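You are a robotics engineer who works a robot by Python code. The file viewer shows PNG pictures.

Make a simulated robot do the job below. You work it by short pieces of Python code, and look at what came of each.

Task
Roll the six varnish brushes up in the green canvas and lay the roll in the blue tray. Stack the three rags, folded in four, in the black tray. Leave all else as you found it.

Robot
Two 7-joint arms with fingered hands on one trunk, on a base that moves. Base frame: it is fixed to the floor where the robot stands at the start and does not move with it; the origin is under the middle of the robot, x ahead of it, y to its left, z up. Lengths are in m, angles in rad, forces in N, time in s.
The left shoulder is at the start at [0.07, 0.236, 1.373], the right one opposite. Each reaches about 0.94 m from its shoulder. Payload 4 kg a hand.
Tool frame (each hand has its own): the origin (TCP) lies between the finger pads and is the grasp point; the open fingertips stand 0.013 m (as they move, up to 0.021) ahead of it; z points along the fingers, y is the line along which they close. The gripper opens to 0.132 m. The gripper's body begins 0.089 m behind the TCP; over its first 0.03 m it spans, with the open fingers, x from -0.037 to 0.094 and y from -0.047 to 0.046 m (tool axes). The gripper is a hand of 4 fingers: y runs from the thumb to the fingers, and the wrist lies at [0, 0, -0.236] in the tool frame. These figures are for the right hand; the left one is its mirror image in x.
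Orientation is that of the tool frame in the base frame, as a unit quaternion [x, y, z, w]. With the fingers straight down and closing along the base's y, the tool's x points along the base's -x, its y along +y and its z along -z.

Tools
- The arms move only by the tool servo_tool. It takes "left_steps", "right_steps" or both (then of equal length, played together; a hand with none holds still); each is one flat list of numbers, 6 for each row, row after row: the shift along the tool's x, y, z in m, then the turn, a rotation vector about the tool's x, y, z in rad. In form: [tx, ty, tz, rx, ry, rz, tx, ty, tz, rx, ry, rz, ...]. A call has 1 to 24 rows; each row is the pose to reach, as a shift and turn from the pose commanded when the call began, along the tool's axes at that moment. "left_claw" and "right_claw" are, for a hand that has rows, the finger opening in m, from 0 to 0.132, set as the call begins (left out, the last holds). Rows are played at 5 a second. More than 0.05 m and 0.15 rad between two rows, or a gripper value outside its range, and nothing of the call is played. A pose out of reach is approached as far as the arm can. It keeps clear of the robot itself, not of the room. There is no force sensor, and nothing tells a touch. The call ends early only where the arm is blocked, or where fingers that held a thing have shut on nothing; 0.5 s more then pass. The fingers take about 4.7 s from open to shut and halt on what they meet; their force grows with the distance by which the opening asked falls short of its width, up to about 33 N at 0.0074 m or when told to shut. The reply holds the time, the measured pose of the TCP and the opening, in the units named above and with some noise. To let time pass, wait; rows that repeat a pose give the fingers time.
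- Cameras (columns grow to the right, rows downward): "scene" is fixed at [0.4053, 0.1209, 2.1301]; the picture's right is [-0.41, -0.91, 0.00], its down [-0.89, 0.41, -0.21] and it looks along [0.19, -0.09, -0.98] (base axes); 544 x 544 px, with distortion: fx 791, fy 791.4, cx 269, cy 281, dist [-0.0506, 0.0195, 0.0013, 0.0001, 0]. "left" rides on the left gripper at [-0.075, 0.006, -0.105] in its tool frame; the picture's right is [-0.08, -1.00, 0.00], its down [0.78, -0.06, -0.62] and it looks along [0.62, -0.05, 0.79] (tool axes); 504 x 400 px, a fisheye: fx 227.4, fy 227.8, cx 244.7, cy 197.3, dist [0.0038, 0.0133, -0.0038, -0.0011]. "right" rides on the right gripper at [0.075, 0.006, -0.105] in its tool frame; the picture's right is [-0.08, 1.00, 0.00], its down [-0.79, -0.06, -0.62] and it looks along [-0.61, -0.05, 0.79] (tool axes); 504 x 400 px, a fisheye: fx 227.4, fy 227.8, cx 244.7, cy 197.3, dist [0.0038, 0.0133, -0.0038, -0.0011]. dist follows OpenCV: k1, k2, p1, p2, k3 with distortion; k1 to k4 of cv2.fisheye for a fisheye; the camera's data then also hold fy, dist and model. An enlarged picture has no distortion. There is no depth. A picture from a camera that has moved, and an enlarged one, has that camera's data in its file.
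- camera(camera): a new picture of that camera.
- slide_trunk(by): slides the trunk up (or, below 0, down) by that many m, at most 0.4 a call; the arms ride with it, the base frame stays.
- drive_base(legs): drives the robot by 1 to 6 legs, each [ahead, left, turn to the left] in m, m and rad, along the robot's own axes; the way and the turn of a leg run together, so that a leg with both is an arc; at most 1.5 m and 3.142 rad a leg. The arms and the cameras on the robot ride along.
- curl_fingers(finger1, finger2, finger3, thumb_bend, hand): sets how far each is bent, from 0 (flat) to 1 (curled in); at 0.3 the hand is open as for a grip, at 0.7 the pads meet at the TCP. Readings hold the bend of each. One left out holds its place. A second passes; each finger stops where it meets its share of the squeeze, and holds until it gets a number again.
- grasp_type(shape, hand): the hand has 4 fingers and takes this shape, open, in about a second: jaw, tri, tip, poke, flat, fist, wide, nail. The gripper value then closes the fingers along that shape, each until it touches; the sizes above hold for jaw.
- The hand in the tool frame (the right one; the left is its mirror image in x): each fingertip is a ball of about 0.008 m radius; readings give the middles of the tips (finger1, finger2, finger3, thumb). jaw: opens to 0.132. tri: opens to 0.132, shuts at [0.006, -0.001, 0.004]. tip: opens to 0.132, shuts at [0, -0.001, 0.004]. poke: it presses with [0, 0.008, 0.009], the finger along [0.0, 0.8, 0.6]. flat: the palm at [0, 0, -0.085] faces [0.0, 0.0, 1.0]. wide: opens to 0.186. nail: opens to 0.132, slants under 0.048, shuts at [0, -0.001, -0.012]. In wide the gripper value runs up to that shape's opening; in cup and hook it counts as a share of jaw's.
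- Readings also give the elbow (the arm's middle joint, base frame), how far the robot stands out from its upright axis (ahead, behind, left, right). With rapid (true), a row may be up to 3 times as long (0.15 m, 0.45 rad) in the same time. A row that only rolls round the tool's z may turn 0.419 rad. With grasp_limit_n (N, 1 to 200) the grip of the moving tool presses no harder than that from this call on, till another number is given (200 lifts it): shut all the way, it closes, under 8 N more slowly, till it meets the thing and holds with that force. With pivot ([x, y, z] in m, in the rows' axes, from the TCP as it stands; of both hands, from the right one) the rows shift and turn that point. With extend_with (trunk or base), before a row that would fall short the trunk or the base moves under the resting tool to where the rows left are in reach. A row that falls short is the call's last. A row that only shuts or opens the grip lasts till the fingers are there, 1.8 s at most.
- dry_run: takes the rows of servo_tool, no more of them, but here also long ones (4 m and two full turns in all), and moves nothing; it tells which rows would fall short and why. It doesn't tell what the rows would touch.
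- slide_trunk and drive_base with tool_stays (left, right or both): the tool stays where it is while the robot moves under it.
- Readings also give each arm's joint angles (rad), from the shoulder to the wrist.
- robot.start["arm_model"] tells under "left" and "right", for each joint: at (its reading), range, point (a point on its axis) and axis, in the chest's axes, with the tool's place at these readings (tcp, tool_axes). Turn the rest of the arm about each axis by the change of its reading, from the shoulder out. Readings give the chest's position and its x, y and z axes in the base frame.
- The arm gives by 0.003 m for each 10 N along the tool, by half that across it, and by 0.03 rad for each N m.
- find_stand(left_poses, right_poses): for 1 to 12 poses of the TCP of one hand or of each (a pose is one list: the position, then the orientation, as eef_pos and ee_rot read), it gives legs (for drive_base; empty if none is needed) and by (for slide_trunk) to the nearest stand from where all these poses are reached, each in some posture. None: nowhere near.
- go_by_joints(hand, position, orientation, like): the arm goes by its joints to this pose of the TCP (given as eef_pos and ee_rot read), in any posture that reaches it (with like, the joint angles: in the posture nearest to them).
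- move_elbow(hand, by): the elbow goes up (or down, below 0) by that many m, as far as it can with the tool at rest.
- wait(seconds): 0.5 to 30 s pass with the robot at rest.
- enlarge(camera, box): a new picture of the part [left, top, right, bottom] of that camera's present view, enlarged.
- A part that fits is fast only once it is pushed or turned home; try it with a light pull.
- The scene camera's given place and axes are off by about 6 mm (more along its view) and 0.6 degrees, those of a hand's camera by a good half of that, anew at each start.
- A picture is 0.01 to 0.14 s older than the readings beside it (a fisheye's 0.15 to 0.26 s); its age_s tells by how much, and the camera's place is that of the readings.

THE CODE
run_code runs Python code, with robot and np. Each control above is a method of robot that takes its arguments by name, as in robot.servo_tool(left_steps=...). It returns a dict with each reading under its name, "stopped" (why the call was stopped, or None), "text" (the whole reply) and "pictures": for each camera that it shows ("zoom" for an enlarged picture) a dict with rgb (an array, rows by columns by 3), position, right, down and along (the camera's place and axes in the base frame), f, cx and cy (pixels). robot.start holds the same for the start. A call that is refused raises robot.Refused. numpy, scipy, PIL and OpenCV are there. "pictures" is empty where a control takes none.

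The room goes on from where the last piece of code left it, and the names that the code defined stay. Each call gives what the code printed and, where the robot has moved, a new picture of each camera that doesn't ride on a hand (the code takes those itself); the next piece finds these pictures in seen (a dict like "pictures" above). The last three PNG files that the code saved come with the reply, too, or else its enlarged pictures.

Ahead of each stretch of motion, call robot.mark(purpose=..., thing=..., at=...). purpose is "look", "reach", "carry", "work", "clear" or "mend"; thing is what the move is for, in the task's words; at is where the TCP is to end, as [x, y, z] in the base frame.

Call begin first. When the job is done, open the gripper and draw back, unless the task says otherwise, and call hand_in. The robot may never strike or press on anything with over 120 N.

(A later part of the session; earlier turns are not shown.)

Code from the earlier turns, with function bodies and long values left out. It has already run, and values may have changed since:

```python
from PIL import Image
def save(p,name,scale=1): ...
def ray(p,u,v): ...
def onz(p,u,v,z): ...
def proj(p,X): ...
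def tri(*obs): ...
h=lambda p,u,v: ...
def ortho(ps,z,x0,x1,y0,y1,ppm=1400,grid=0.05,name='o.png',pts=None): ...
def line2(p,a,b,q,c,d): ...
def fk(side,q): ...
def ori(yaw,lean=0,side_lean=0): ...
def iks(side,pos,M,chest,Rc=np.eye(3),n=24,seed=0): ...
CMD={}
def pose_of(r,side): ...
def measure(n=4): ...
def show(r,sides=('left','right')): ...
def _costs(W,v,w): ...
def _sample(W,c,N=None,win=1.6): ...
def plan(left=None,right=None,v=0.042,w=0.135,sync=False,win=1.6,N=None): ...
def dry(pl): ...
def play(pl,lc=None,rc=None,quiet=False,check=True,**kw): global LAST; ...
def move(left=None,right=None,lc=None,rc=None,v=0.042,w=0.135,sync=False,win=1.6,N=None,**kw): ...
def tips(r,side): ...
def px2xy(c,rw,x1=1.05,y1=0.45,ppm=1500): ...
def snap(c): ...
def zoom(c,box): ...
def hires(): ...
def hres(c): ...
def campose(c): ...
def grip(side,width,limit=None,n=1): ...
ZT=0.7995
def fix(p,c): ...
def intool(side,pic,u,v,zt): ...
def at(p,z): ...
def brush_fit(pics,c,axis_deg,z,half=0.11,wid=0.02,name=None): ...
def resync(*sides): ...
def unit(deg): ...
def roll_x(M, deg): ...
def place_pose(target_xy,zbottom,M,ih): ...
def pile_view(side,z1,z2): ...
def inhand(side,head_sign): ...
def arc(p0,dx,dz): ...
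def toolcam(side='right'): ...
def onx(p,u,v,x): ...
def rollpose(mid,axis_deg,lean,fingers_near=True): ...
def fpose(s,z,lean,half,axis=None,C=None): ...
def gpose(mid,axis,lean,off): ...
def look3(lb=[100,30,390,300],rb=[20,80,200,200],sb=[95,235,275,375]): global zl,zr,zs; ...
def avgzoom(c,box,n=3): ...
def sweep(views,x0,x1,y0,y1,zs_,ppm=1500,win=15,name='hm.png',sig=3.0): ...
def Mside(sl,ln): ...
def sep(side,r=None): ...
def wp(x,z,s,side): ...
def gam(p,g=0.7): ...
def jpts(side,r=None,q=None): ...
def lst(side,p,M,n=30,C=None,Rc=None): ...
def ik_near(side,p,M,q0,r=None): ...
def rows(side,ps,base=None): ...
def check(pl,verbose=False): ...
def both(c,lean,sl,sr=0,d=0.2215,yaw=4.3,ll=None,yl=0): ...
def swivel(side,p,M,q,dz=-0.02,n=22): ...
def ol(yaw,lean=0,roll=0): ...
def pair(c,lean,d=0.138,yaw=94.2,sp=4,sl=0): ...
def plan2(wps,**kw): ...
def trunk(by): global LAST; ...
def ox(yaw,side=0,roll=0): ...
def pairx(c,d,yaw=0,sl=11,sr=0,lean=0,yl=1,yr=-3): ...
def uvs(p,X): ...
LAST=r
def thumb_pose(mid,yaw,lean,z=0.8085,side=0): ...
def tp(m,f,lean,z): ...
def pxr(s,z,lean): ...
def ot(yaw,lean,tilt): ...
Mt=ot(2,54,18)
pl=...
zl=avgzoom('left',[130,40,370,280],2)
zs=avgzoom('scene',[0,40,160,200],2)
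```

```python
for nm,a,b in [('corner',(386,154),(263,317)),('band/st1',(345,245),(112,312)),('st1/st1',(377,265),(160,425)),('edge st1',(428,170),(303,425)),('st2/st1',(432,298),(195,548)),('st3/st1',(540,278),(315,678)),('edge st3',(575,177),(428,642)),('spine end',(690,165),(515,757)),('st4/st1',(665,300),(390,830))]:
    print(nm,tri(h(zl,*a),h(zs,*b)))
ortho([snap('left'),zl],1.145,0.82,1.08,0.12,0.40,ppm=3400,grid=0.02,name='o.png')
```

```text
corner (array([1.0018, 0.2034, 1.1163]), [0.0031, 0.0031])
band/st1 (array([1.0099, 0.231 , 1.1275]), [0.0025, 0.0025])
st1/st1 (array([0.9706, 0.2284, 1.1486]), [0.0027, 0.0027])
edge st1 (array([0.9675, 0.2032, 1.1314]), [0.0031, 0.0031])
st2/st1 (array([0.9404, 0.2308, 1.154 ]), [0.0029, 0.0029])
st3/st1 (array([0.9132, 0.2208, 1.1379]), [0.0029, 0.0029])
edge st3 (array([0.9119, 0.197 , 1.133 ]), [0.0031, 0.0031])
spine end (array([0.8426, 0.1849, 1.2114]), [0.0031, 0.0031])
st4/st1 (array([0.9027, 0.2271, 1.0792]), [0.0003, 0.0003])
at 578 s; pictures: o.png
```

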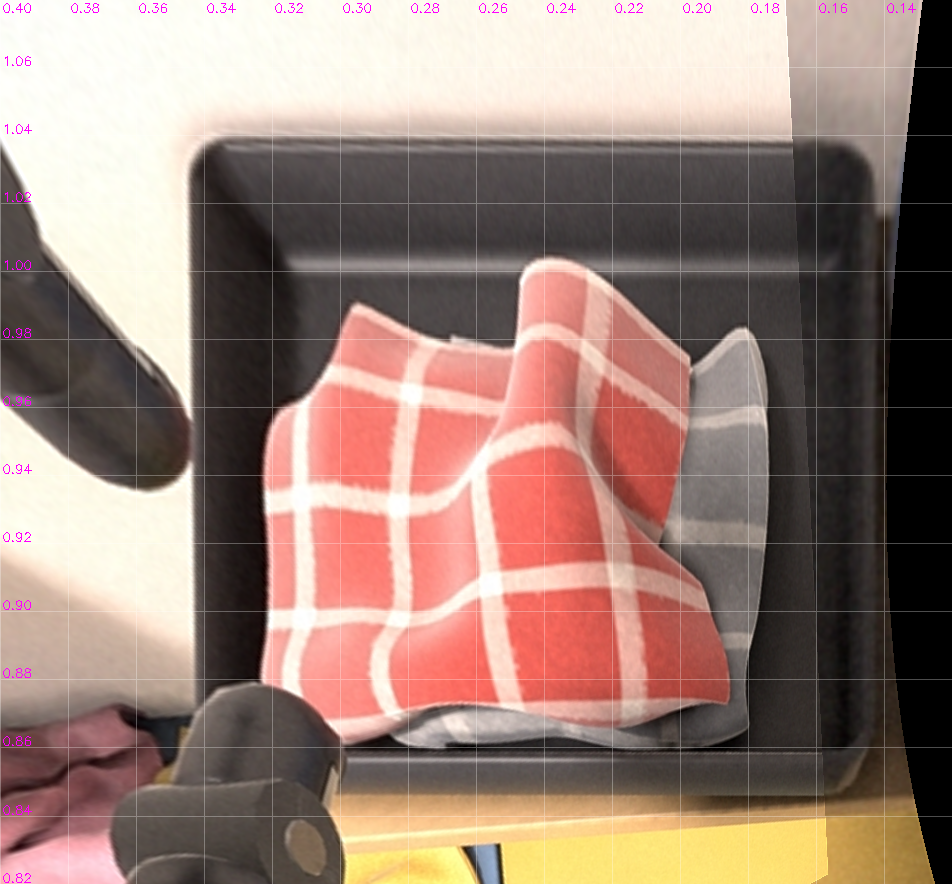

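```python
robot.mark(purpose='work',thing='red rag, smooth the wave out',at=[0.957,0.176,1.139])
M=ori(4,30)
pl=plan(left=[((0.945,0.246,1.205),M,0.022),((0.960,0.243,1.172),M,0.012),((0.959,0.220,1.141),M,0.008),((0.957,0.178,1.139),M,0.009),((0.945,0.178,1.175),M,0.014),((0.875,0.225,1.235),ori(4,38),0.03)])
print(len(pl['left']),check(pl,False))
r=play(pl,lc=0.0)
zl=avgzoom('left',[130,40,370,280],2); save(gam(zl,0.7),'l.png',2); zs=avgzoom('scene',[0,40,160,200],2); save(gam(zs,0.8),'s.png',2)
ortho([snap('left'),zl],1.14,0.82,1.08,0.12,0.40,ppm=3400,grid=0.02,name='o.png')
```

```text
26 {'left': (np.float64(0.0), np.float64(0.25), np.float64(0.31))}
t 584.5 stopped None
  left [0.8744, 0.2258, 1.2353] err mm [-0.6  0.8  0.3] rot 0.003 w 0.0 elbow [0.4711, 0.344, 1.204] q [0.672, -0.033, -0.38, 1.7, -0.201, -1.719, 0.579]
at 585 s; pictures: scene, l.png, s.png, o.png
```

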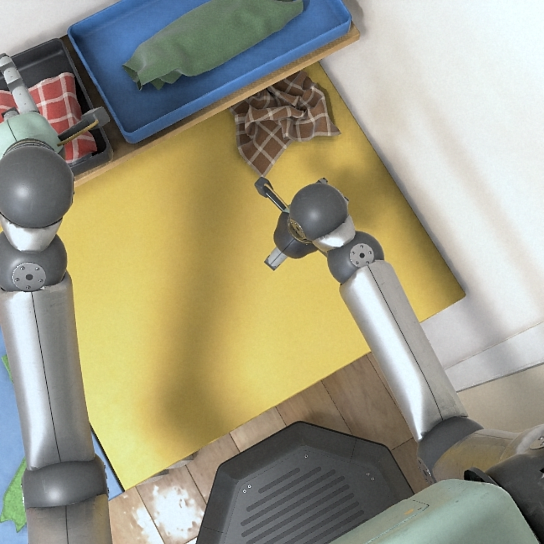

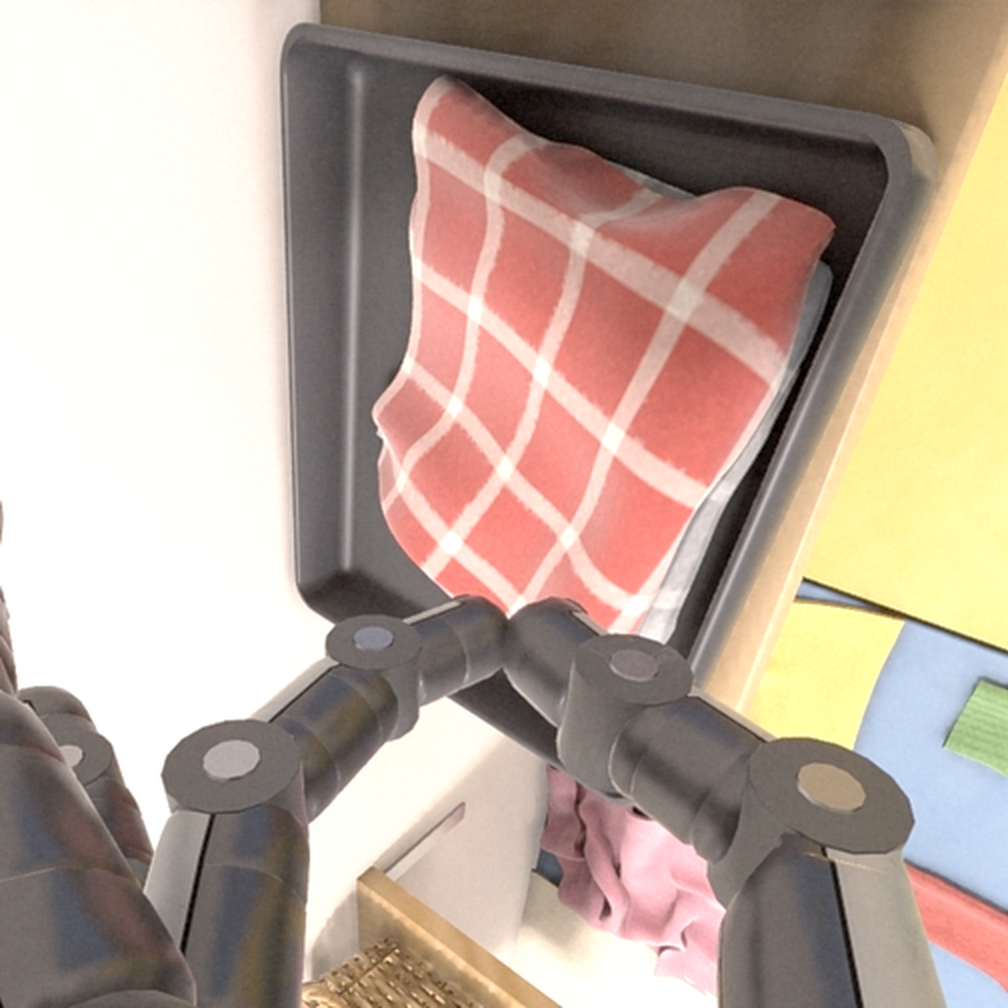

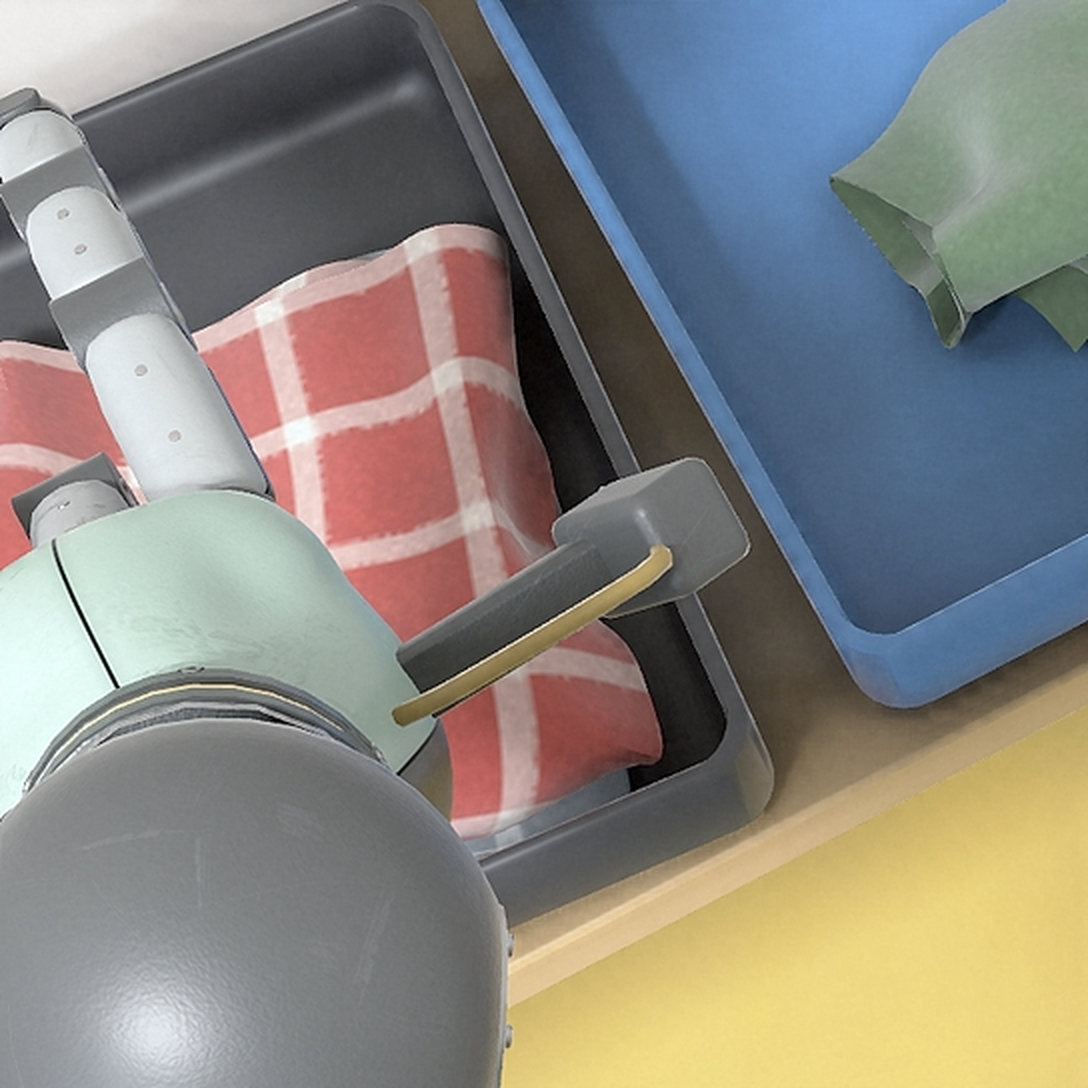

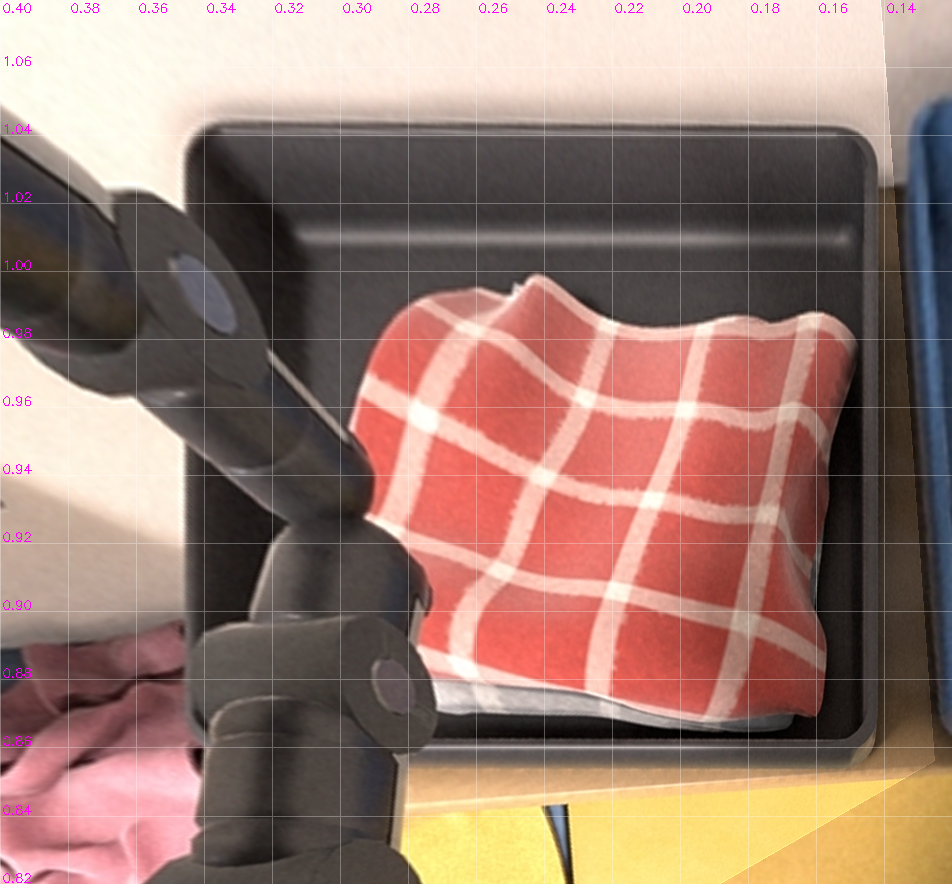

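```python
hs=hires(); ortho(hs,0.803,0.80,1.02,-0.28,0.0,ppm=3600,grid=0.02,name='o.png')
```

```text
at 585 s; pictures: o.png
```

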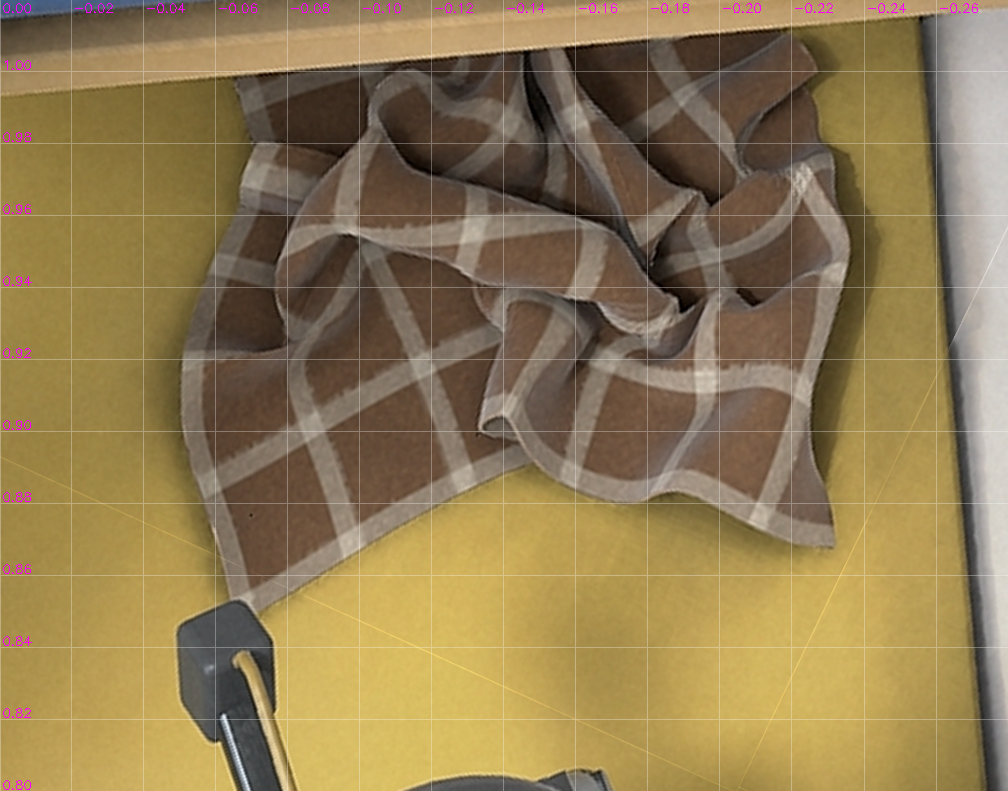

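```python
robot.mark(purpose='reach',thing='brown rag, left corner',at=[0.874,-0.098,0.8115])
M=ol(-62,20,0.3)
pl=plan(right=[((0.83,-0.085,0.875),ol(-62,18,0),0.025),((0.872,-0.098,0.848),M,0.02),((0.874,-0.098,0.8115),M,0.011)],
        left=[((0.765,0.255,1.205),ori(4,42)),((0.715,0.295,1.06),ori(5,28)),((0.70,0.31,0.915),ori(6,13))])
print(len(pl['left']),check(pl,False))
r=play(pl,lc=0.044); print(tips(r,'right').round(3))
save(zoom('right',[145,85,345,255]),'r.png',2)
```

```text
13 {'left': (np.float64(0.0), np.float64(0.26), np.float64(0.35)), 'right': (np.float64(0.0), np.float64(0.34), np.float64(-0.13))}
t 588.3 stopped None
  left [0.6996, 0.3098, 0.9153] err mm [-0.4 -0.2  0.3] rot 0.003 w 0.0437 elbow [0.2911, 0.3619, 1.114] q [0.087, 0.038, -0.178, 1.676, -0.246, -1.525, 0.459]
  right [0.8766, -0.0996, 0.8133] err mm [ 2.6 -1.6  1.8] rot 0.005 w 0.0395 elbow [0.4729, -0.129, 1.1769] q [0.545, 0.054, 0.178, 0.709, -0.257, -0.946, 1.201]
[[ 0.941 -0.183  0.832]
 [ 0.891 -0.123  0.808]
 [ 0.901 -0.202  0.817]
 [ 0.864 -0.072  0.81 ]]
at 588 s; pictures: scene, r.png
```

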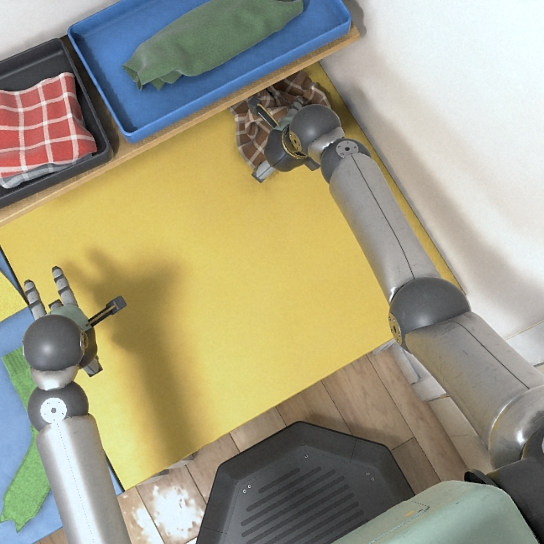

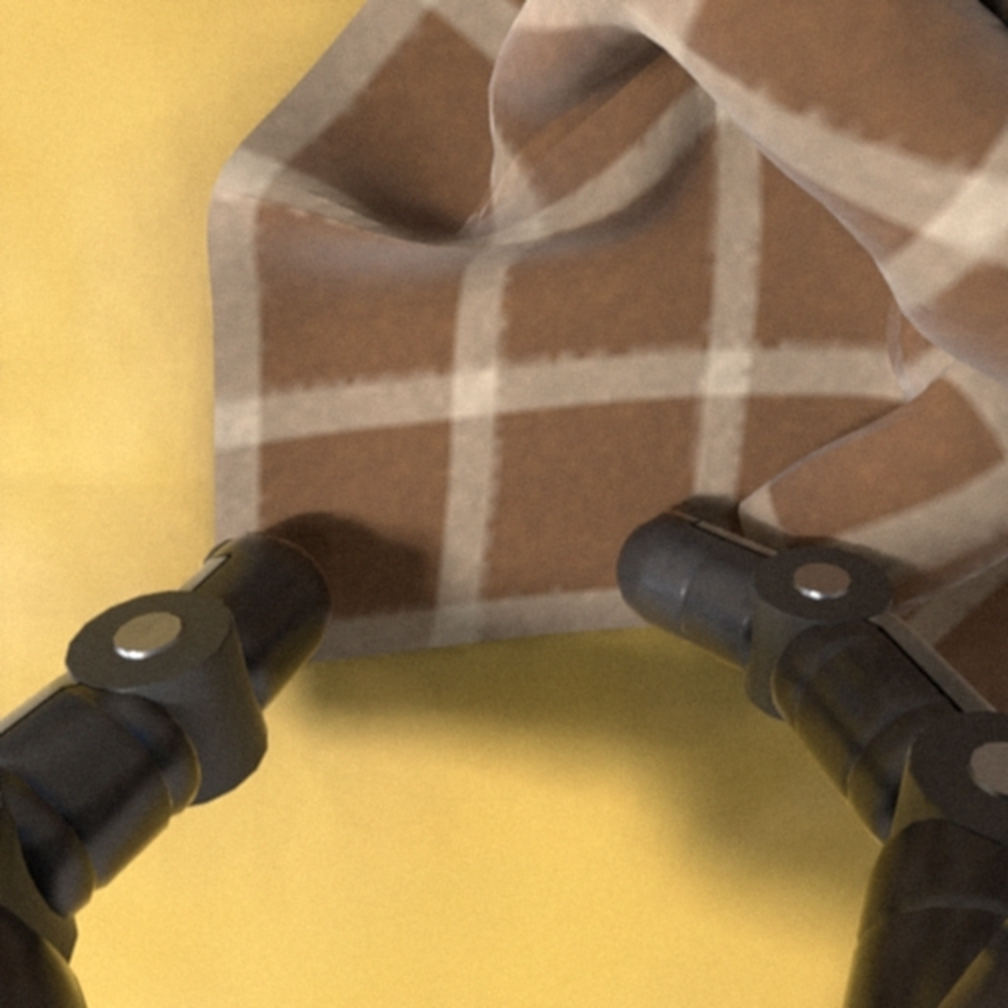

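```python
robot.mark(purpose='work',thing='brown rag, slide it out and open',at=[0.715,0.115,0.8115])
pl=plan(right=[((0.848,-0.068,0.811),ol(-66,17,0),0.012),((0.715,0.115,0.8115),ol(-85,7,0),0.024)])
print(check(pl,False))
r=play(pl); print(tips(r,'right').round(3))
save(zoom('right',[145,85,345,255]),'r.png',2)
hs=hires(); ortho(hs,0.803,0.64,1.0,-0.22,0.22,ppm=2300,grid=0.02,name='o.png')
```

```text
{'right': (np.float64(0.0), np.float64(0.21), np.float64(-0.13))}
t 591.8 stopped None
  right [0.7178, 0.1143, 0.8132] err mm [ 2.8 -0.7  1.7] rot 0.004 w 0.0266 elbow [0.3789, -0.0529, 1.1339] q [0.267, -0.133, -0.449, 1.121, 0.215, -1.299, 1.815]
[[0.748 0.02  0.823]
 [0.721 0.094 0.81 ]
 [0.703 0.013 0.82 ]
 [0.716 0.135 0.811]]
at 592 s; pictures: scene, r.png, o.png
```

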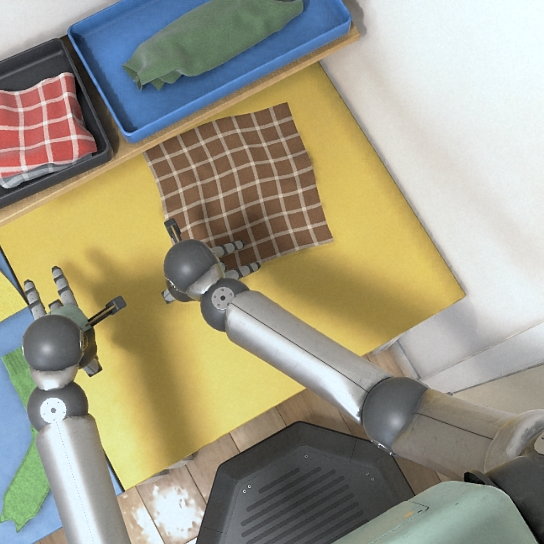

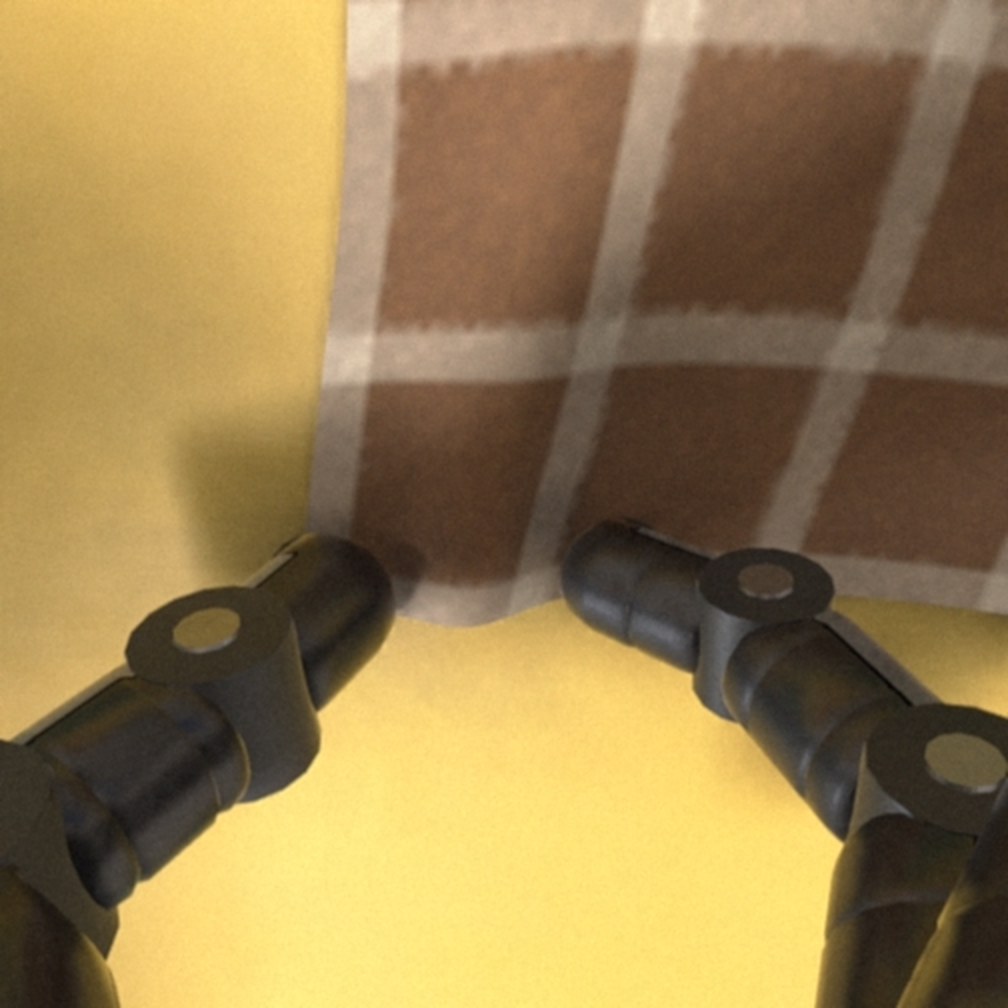

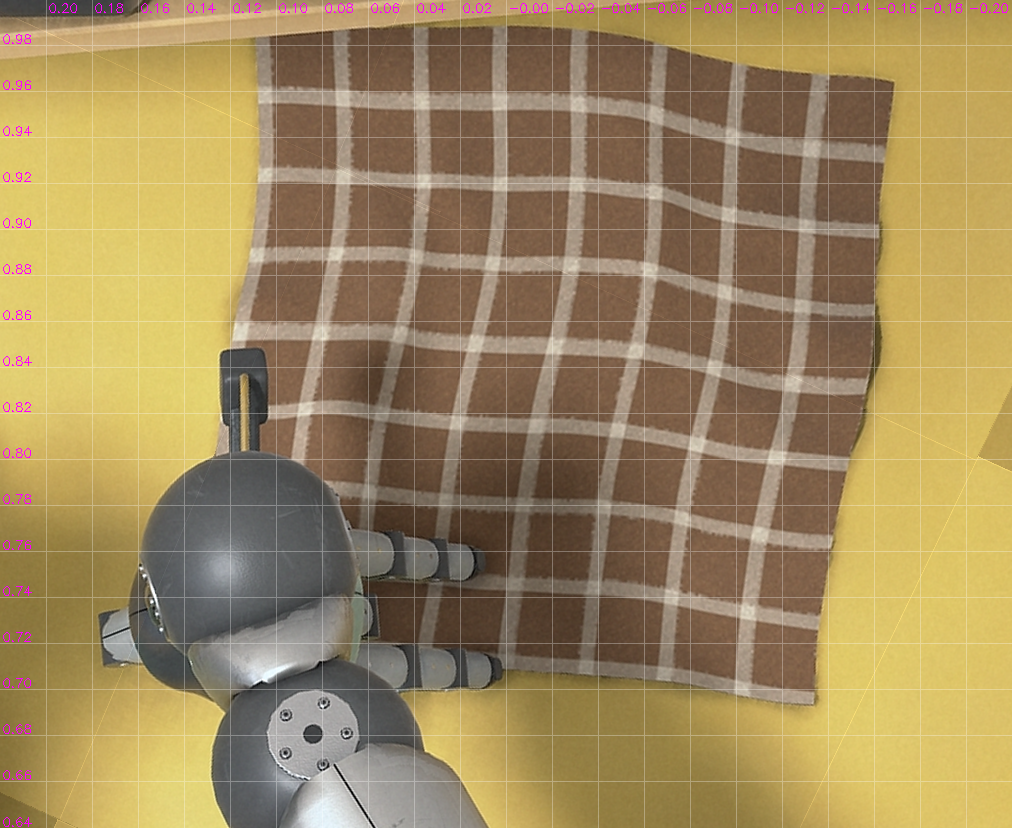

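```python
robot.mark(purpose='work',thing='brown rag, slide it clear of the shelf',at=[0.605,0.17,0.8112])
pl=plan(right=[((0.70,0.124,0.8112),ol(-85,6,0),0.012),((0.605,0.17,0.8112),ol(-84,4,0),0.022)],left=[((0.71,0.335,0.915),ori(4,10))])
print(check(pl,False))
r=play(pl); print(tips(r,'right').round(3))
save(zoom('right',[145,85,345,255]),'r.png',2)
hs=hires(); ortho(hs,0.803,0.54,0.92,-0.16,0.26,ppm=2400,grid=0.02,name='o.png')
```

```text
{'left': (np.float64(0.0), np.float64(0.4), np.float64(0.35)), 'right': (np.float64(0.0), np.float64(0.26), np.float64(-0.06))}
t 594.1 stopped None
  left [0.7098, 0.3352, 0.9142] err mm [-0.2  0.2 -0.8] rot 0.007 w 0.0437 elbow [0.31, 0.3549, 1.118] q [0.138, 0.005, -0.075, 1.607, -0.291, -1.566, 0.368]
  right [0.6087, 0.17, 0.8137] err mm [3.7 0.  2.5] rot 0.011 w 0.0263 elbow [0.3229, -0.0631, 1.1178] q [0.11, -0.094, -0.705, 1.323, 0.298, -1.396, 1.958]
[[0.641 0.072 0.827]
 [0.611 0.152 0.81 ]
 [0.595 0.067 0.822]
 [0.607 0.191 0.81 ]]
at 594 s; pictures: scene, r.png, o.png
```

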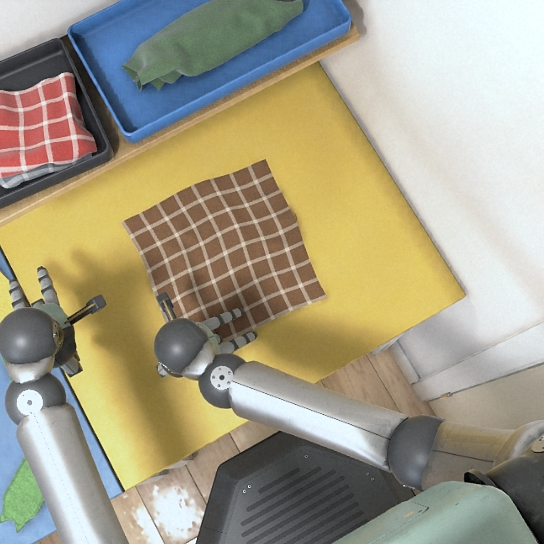

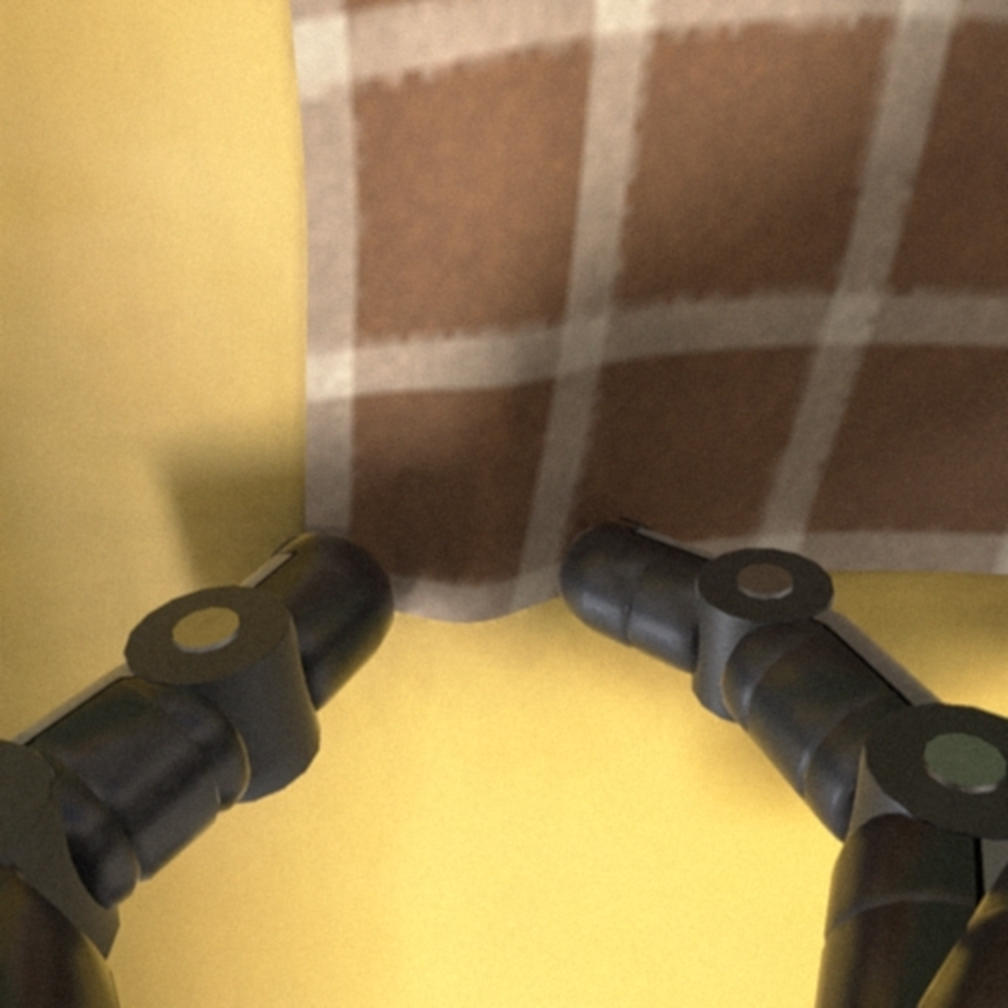

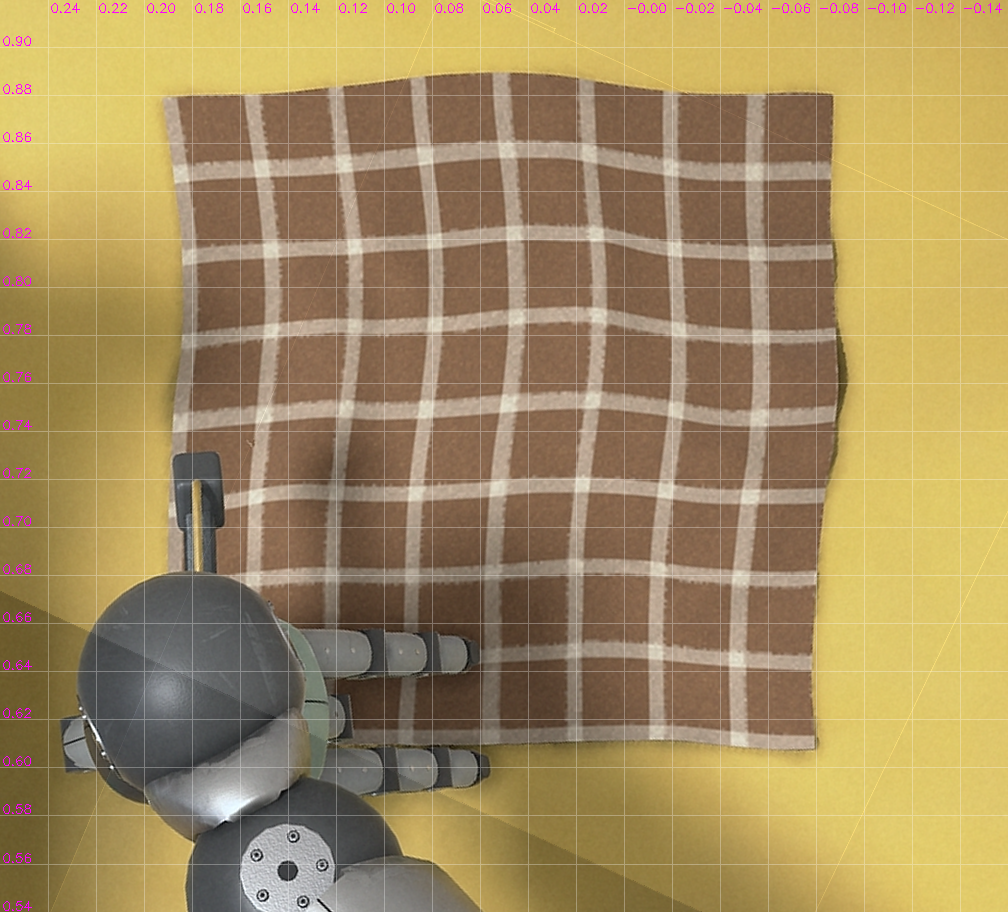

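```python
robot.mark(purpose='reach',thing='brown rag, middles of the side edges',at=[0.747,0.047,0.8115])
ML=ox(-3,0,0.7); MR=ox(-3,0,0.7)
pl=plan(right=[((0.607,0.17,0.832),None,0.011),((0.68,0.03,0.865),ox(-45,0,-3)),((0.746,-0.072,0.85),MR),((0.746,-0.074,0.8112),MR,0.011)],
        left=[((0.715,0.325,0.91),ori(3,8),0.04,5),((0.74,0.26,0.885),ox(0,0,-2),0.02),((0.7485,0.170,0.85),ML,0.022),((0.7485,0.168,0.8118),ML,0.011)])
def cam_tip(s,pm): p,M=pm; return p+M@np.array([-0.094 if s=='left' else 0.094,0.006,-0.105])
print(len(pl['left']),check(pl,False))
for a,b in zip(pl['left'],pl['right']): print(a[0].round(3),b[0].round(3),round(np.linalg.norm(cam_tip('left',a)-cam_tip('right',b)),3), (cam_tip('left',a)-cam_tip('right',b)).round(3))
```

```text
19 {'left': (np.float64(0.0), np.float64(0.2), np.float64(0.29)), 'right': (np.float64(0.0), np.float64(0.3), np.float64(-0.14))}
[0.71  0.334 0.915] [0.605 0.17  0.814] 0.116 [0.013 0.067 0.094]
[0.711 0.333 0.914] [0.606 0.17  0.823] 0.107 [0.013 0.065 0.084]
[0.712 0.331 0.913] [0.61  0.163 0.832] 0.101 [0.01  0.067 0.075]
[0.713 0.329 0.912] [0.621 0.143 0.838] 0.101 [0.001 0.075 0.068]
[0.714 0.327 0.911] [0.635 0.117 0.844] 0.107 [-0.009  0.087  0.062]
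[0.716 0.322 0.909] [0.648 0.091 0.851] 0.112 [-0.016  0.096  0.055]
[0.721 0.309 0.904] [0.661 0.066 0.857] 0.109 [-0.018  0.097  0.045]
[0.728 0.292 0.897] [0.674 0.041 0.862] 0.103 [-0.017  0.095  0.035]
[0.734 0.276 0.891] [0.687 0.02  0.863] 0.096 [-0.014  0.091  0.028]
[0.739 0.258 0.884] [0.698 0.003 0.861] 0.088 [-0.011  0.084  0.024]
[0.742 0.239 0.877] [ 0.709 -0.015  0.858] 0.08 [-0.01   0.077  0.019]
[0.744 0.219 0.869] [ 0.72  -0.032  0.856] 0.072 [-0.01   0.07   0.014]
[0.746 0.2   0.862] [ 0.731 -0.049  0.853] 0.065 [-0.009  0.064  0.009]
[0.747 0.181 0.854] [ 0.741 -0.065  0.85 ] 0.06 [-0.008  0.059  0.004]
[0.748 0.171 0.845] [ 0.746 -0.072  0.843] 0.056 [-0.007  0.055  0.002]
[0.748 0.169 0.835] [ 0.746 -0.073  0.833] 0.055 [-0.007  0.054  0.002]
[0.748 0.169 0.824] [ 0.746 -0.073  0.823] 0.055 [-0.007  0.054  0.001]
[0.748 0.168 0.815] [ 0.746 -0.074  0.814] 0.055 [-0.007  0.054  0.001]
[0.748 0.168 0.812] [ 0.746 -0.074  0.811] 0.055 [-0.007  0.054  0.001]
at 594 s; pictures: none, as the robot has not moved
```

```python
r=play(pl,rc=0.044); print(tips(r,'left').round(4),tips(r,'right').round(4))
zl=zoom('left',[145,85,345,255]); zr=zoom('right',[145,85,345,255])
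ortho([snap('left'),zl],0.801,0.69,0.81,0.10,0.22,ppm=4000,grid=0.01,name='ol.png',pts=list(tips(r,'left')[[1,3]]))
ortho([snap('right'),zr],0.801,0.69,0.81,-0.12,0.0,ppm=4000,grid=0.01,name='or.png',pts=list(tips(r,'right')[[1,3]]))
a=Image.open('ol.png');b=Image.open('or.png');c=Image.new('RGB',(a.width+b.width+10,a.height));c.paste(a,(0,0));c.paste(b,(a.width+10,0));c.save('o.png'); save(zl,'l.png',2); save(zr,'r.png',2)
```

```text
t 598.3 stopped None
  left [0.7505, 0.1672, 0.815] err mm [ 2.  -0.8  3.2] rot 0.009 w 0.0437 elbow [0.4359, 0.2869, 1.1819] q [0.539, -0.19, -0.38, 0.724, -0.143, -1.292, 0.438]
  right [0.7481, -0.0755, 0.8127] err mm [ 2.1 -1.5  1.5] rot 0.008 w 0.0434 elbow [0.4151, -0.1389, 1.1429] q [0.349, 0.091, -0.056, 1.059, -0.571, -1.377, 0.712]
[[0.8484 0.1389 0.8237]
 [0.7801 0.1662 0.81  ]
 [0.8543 0.1849 0.8266]
 [0.7189 0.1691 0.8102]] [[ 0.85   -0.0573  0.8221]
 [ 0.7768 -0.0767  0.8075]
 [ 0.8471 -0.1037  0.8221]
 [ 0.7162 -0.0736  0.8085]]
at 598 s; pictures: scene, o.png, l.png, r.png
```

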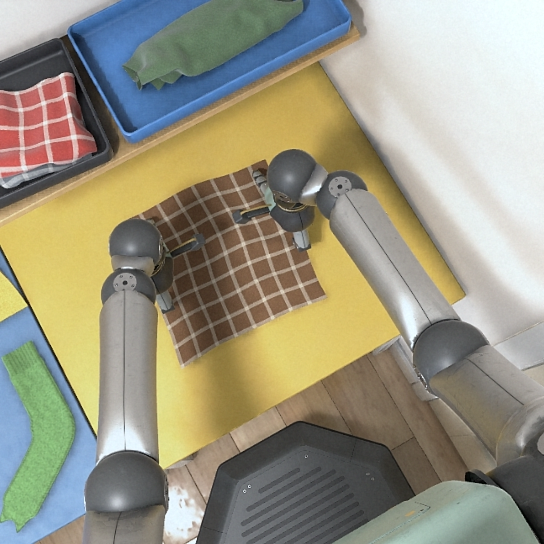

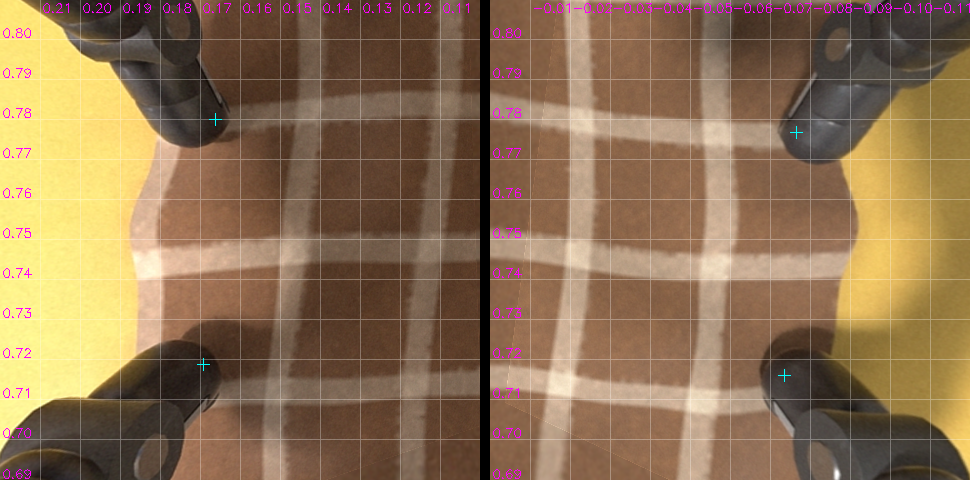

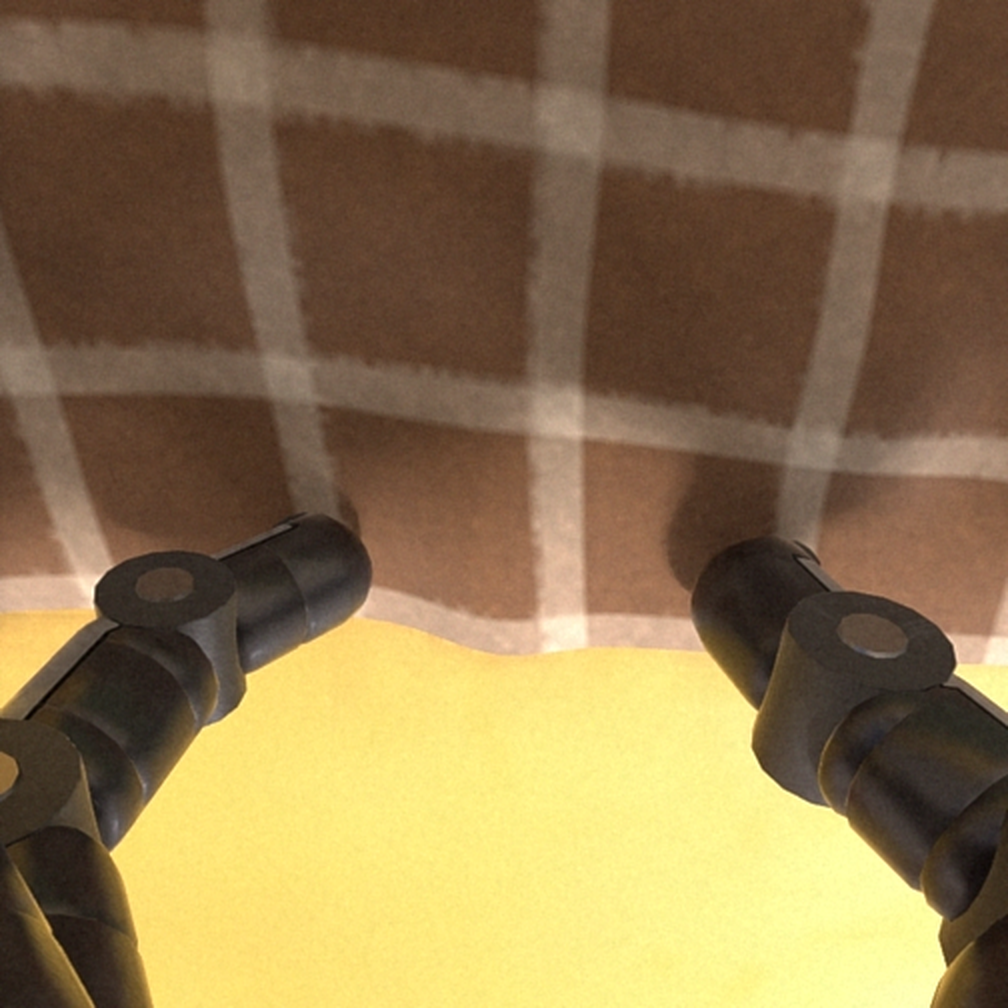

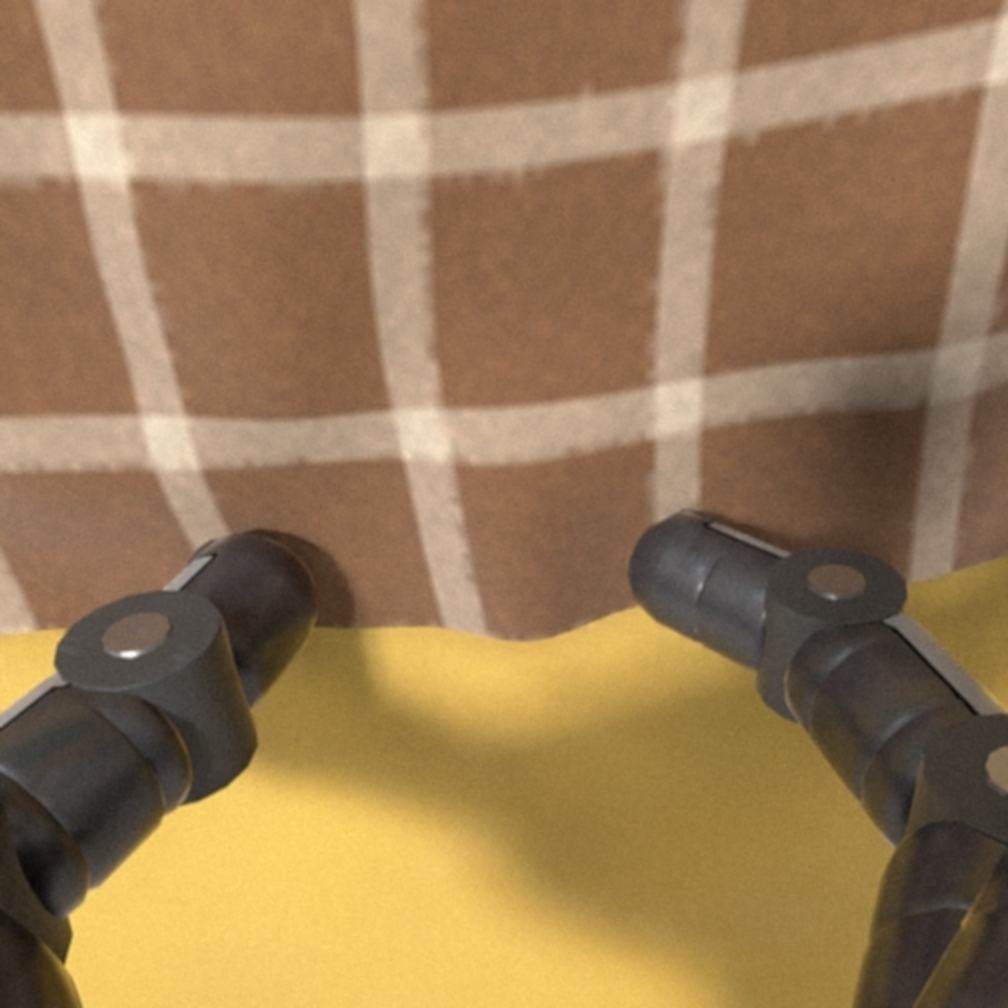

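```python
robot.mark(purpose='work',thing='brown rag, pinch its middle line',at=[0.747,0.047,0.8115])
pr_=(CMD['right'][0]-np.array([0,0,0.0008]),CMD['right'][1])
r=play({'left':[CMD['left']]*8,'right':[pr_]*8},lc=0.0,rc=0.0,check=False)
print(sep('left'),sep('right'),r['left_bend'],r['right_bend'])
save(zoom('left',[125,65,365,275]),'l.png',2); save(zoom('right',[125,65,365,275]),'r.png',2)
```

```text
t 602.8 stopped None
  left [0.7511, 0.1662, 0.8156] err mm [ 2.6 -1.8  3.8] rot 0.010 w 0.0014 elbow [0.4359, 0.2869, 1.1819] q [0.541, -0.192, -0.38, 0.724, -0.145, -1.292, 0.438]
  right [0.7482, -0.0755, 0.8131] err mm [ 2.2 -1.5  2.7] rot 0.004 w 0.0 elbow [0.4159, -0.1391, 1.143] q [0.351, 0.089, -0.051, 1.056, -0.572, -1.382, 0.71]
0.0183 0.0172 [0.26, 0.7, 0.22, 0.69] [0.23, 0.69, 0.26, 0.7]
at 603 s; pictures: scene, l.png, r.png
```

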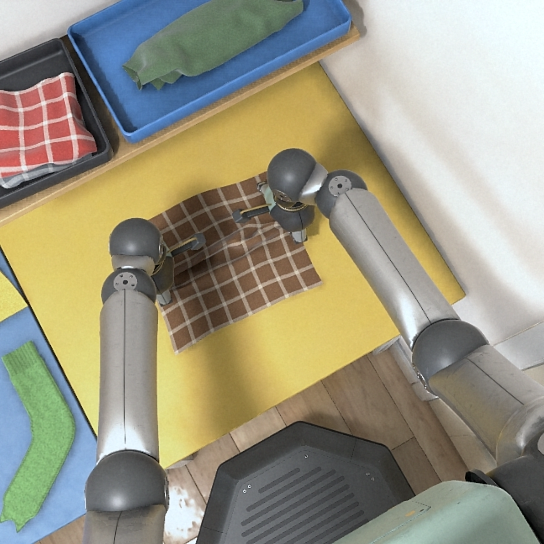

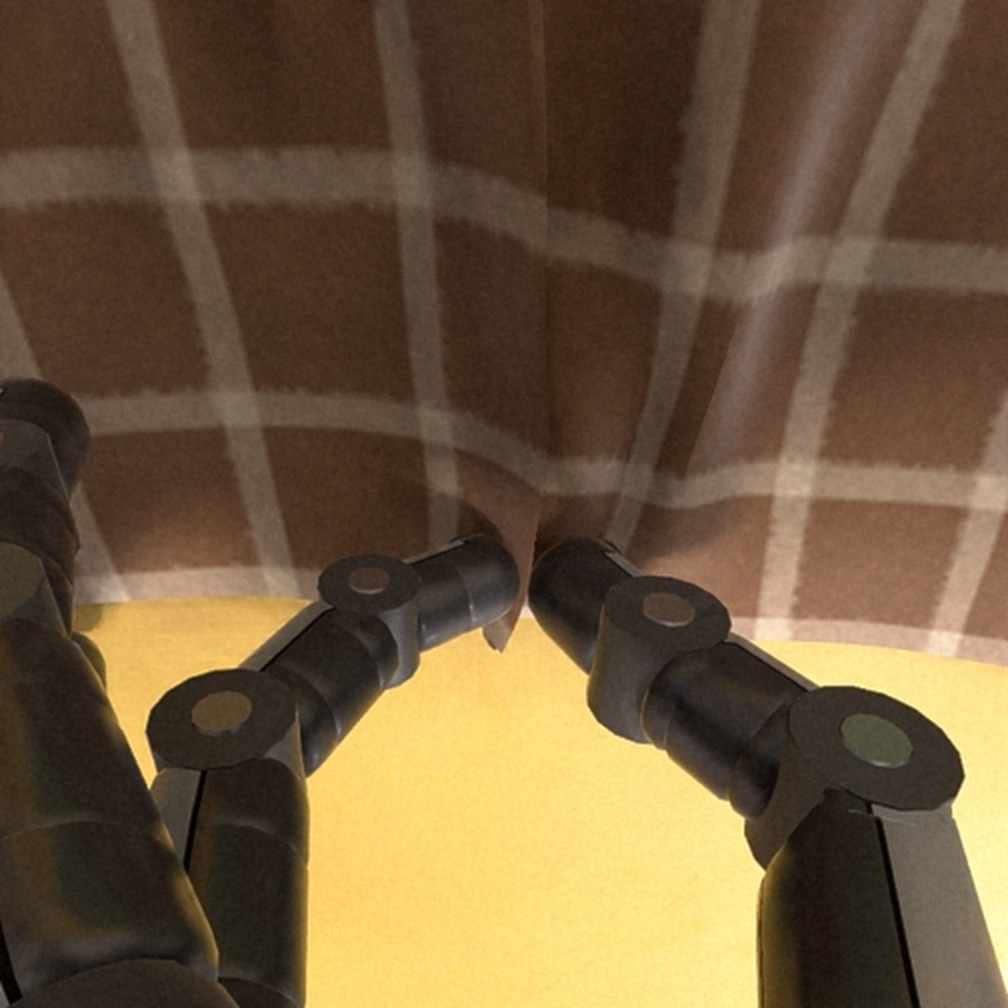

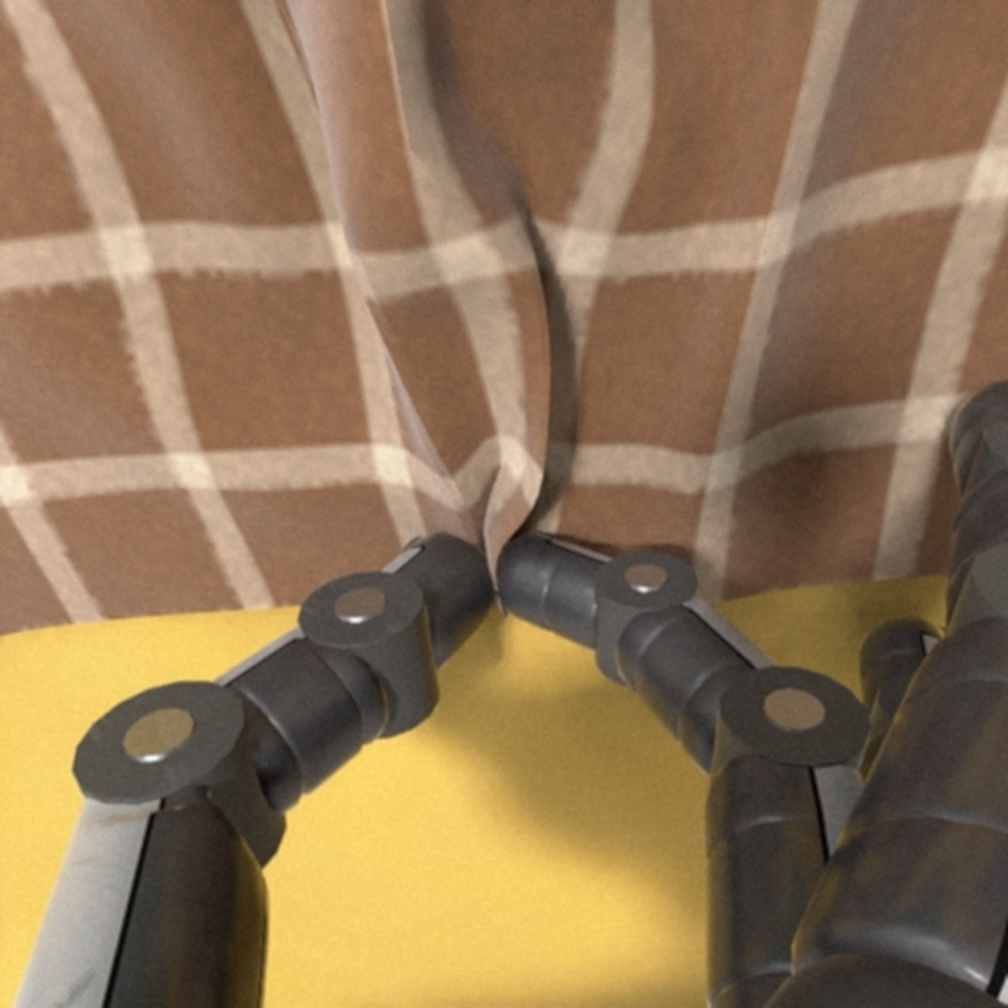

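```python
S=snap('scene'); Lp=snap('left'); Rp=snap('right')
save(S,'s.png',2)
im=np.concatenate([Lp['rgb'],Rp['rgb']],1)
Image.fromarray(im).resize((2016,800),Image.LANCZOS).save('lr.png')
Z=hires()
ortho(Z,ZT,0.45,1.1,-0.32,0.42,ppm=1400,name='o.png')
show(LAST)
print(sep('left'),sep('right'))
```

```text
t 602.8 stopped None
  left [0.7511, 0.1662, 0.8156] err mm [ 2.6 -1.8  3.8] rot 0.010 w 0.0014 elbow [0.4359, 0.2869, 1.1819] q [0.541, -0.192, -0.38, 0.724, -0.145, -1.292, 0.438]
  right [0.7482, -0.0755, 0.8131] err mm [ 2.2 -1.5  2.7] rot 0.004 w 0.0 elbow [0.4159, -0.1391, 1.143] q [0.351, 0.089, -0.051, 1.056, -0.572, -1.382, 0.71]
0.0183 0.0172
at 603 s; pictures: s.png, o.png
```

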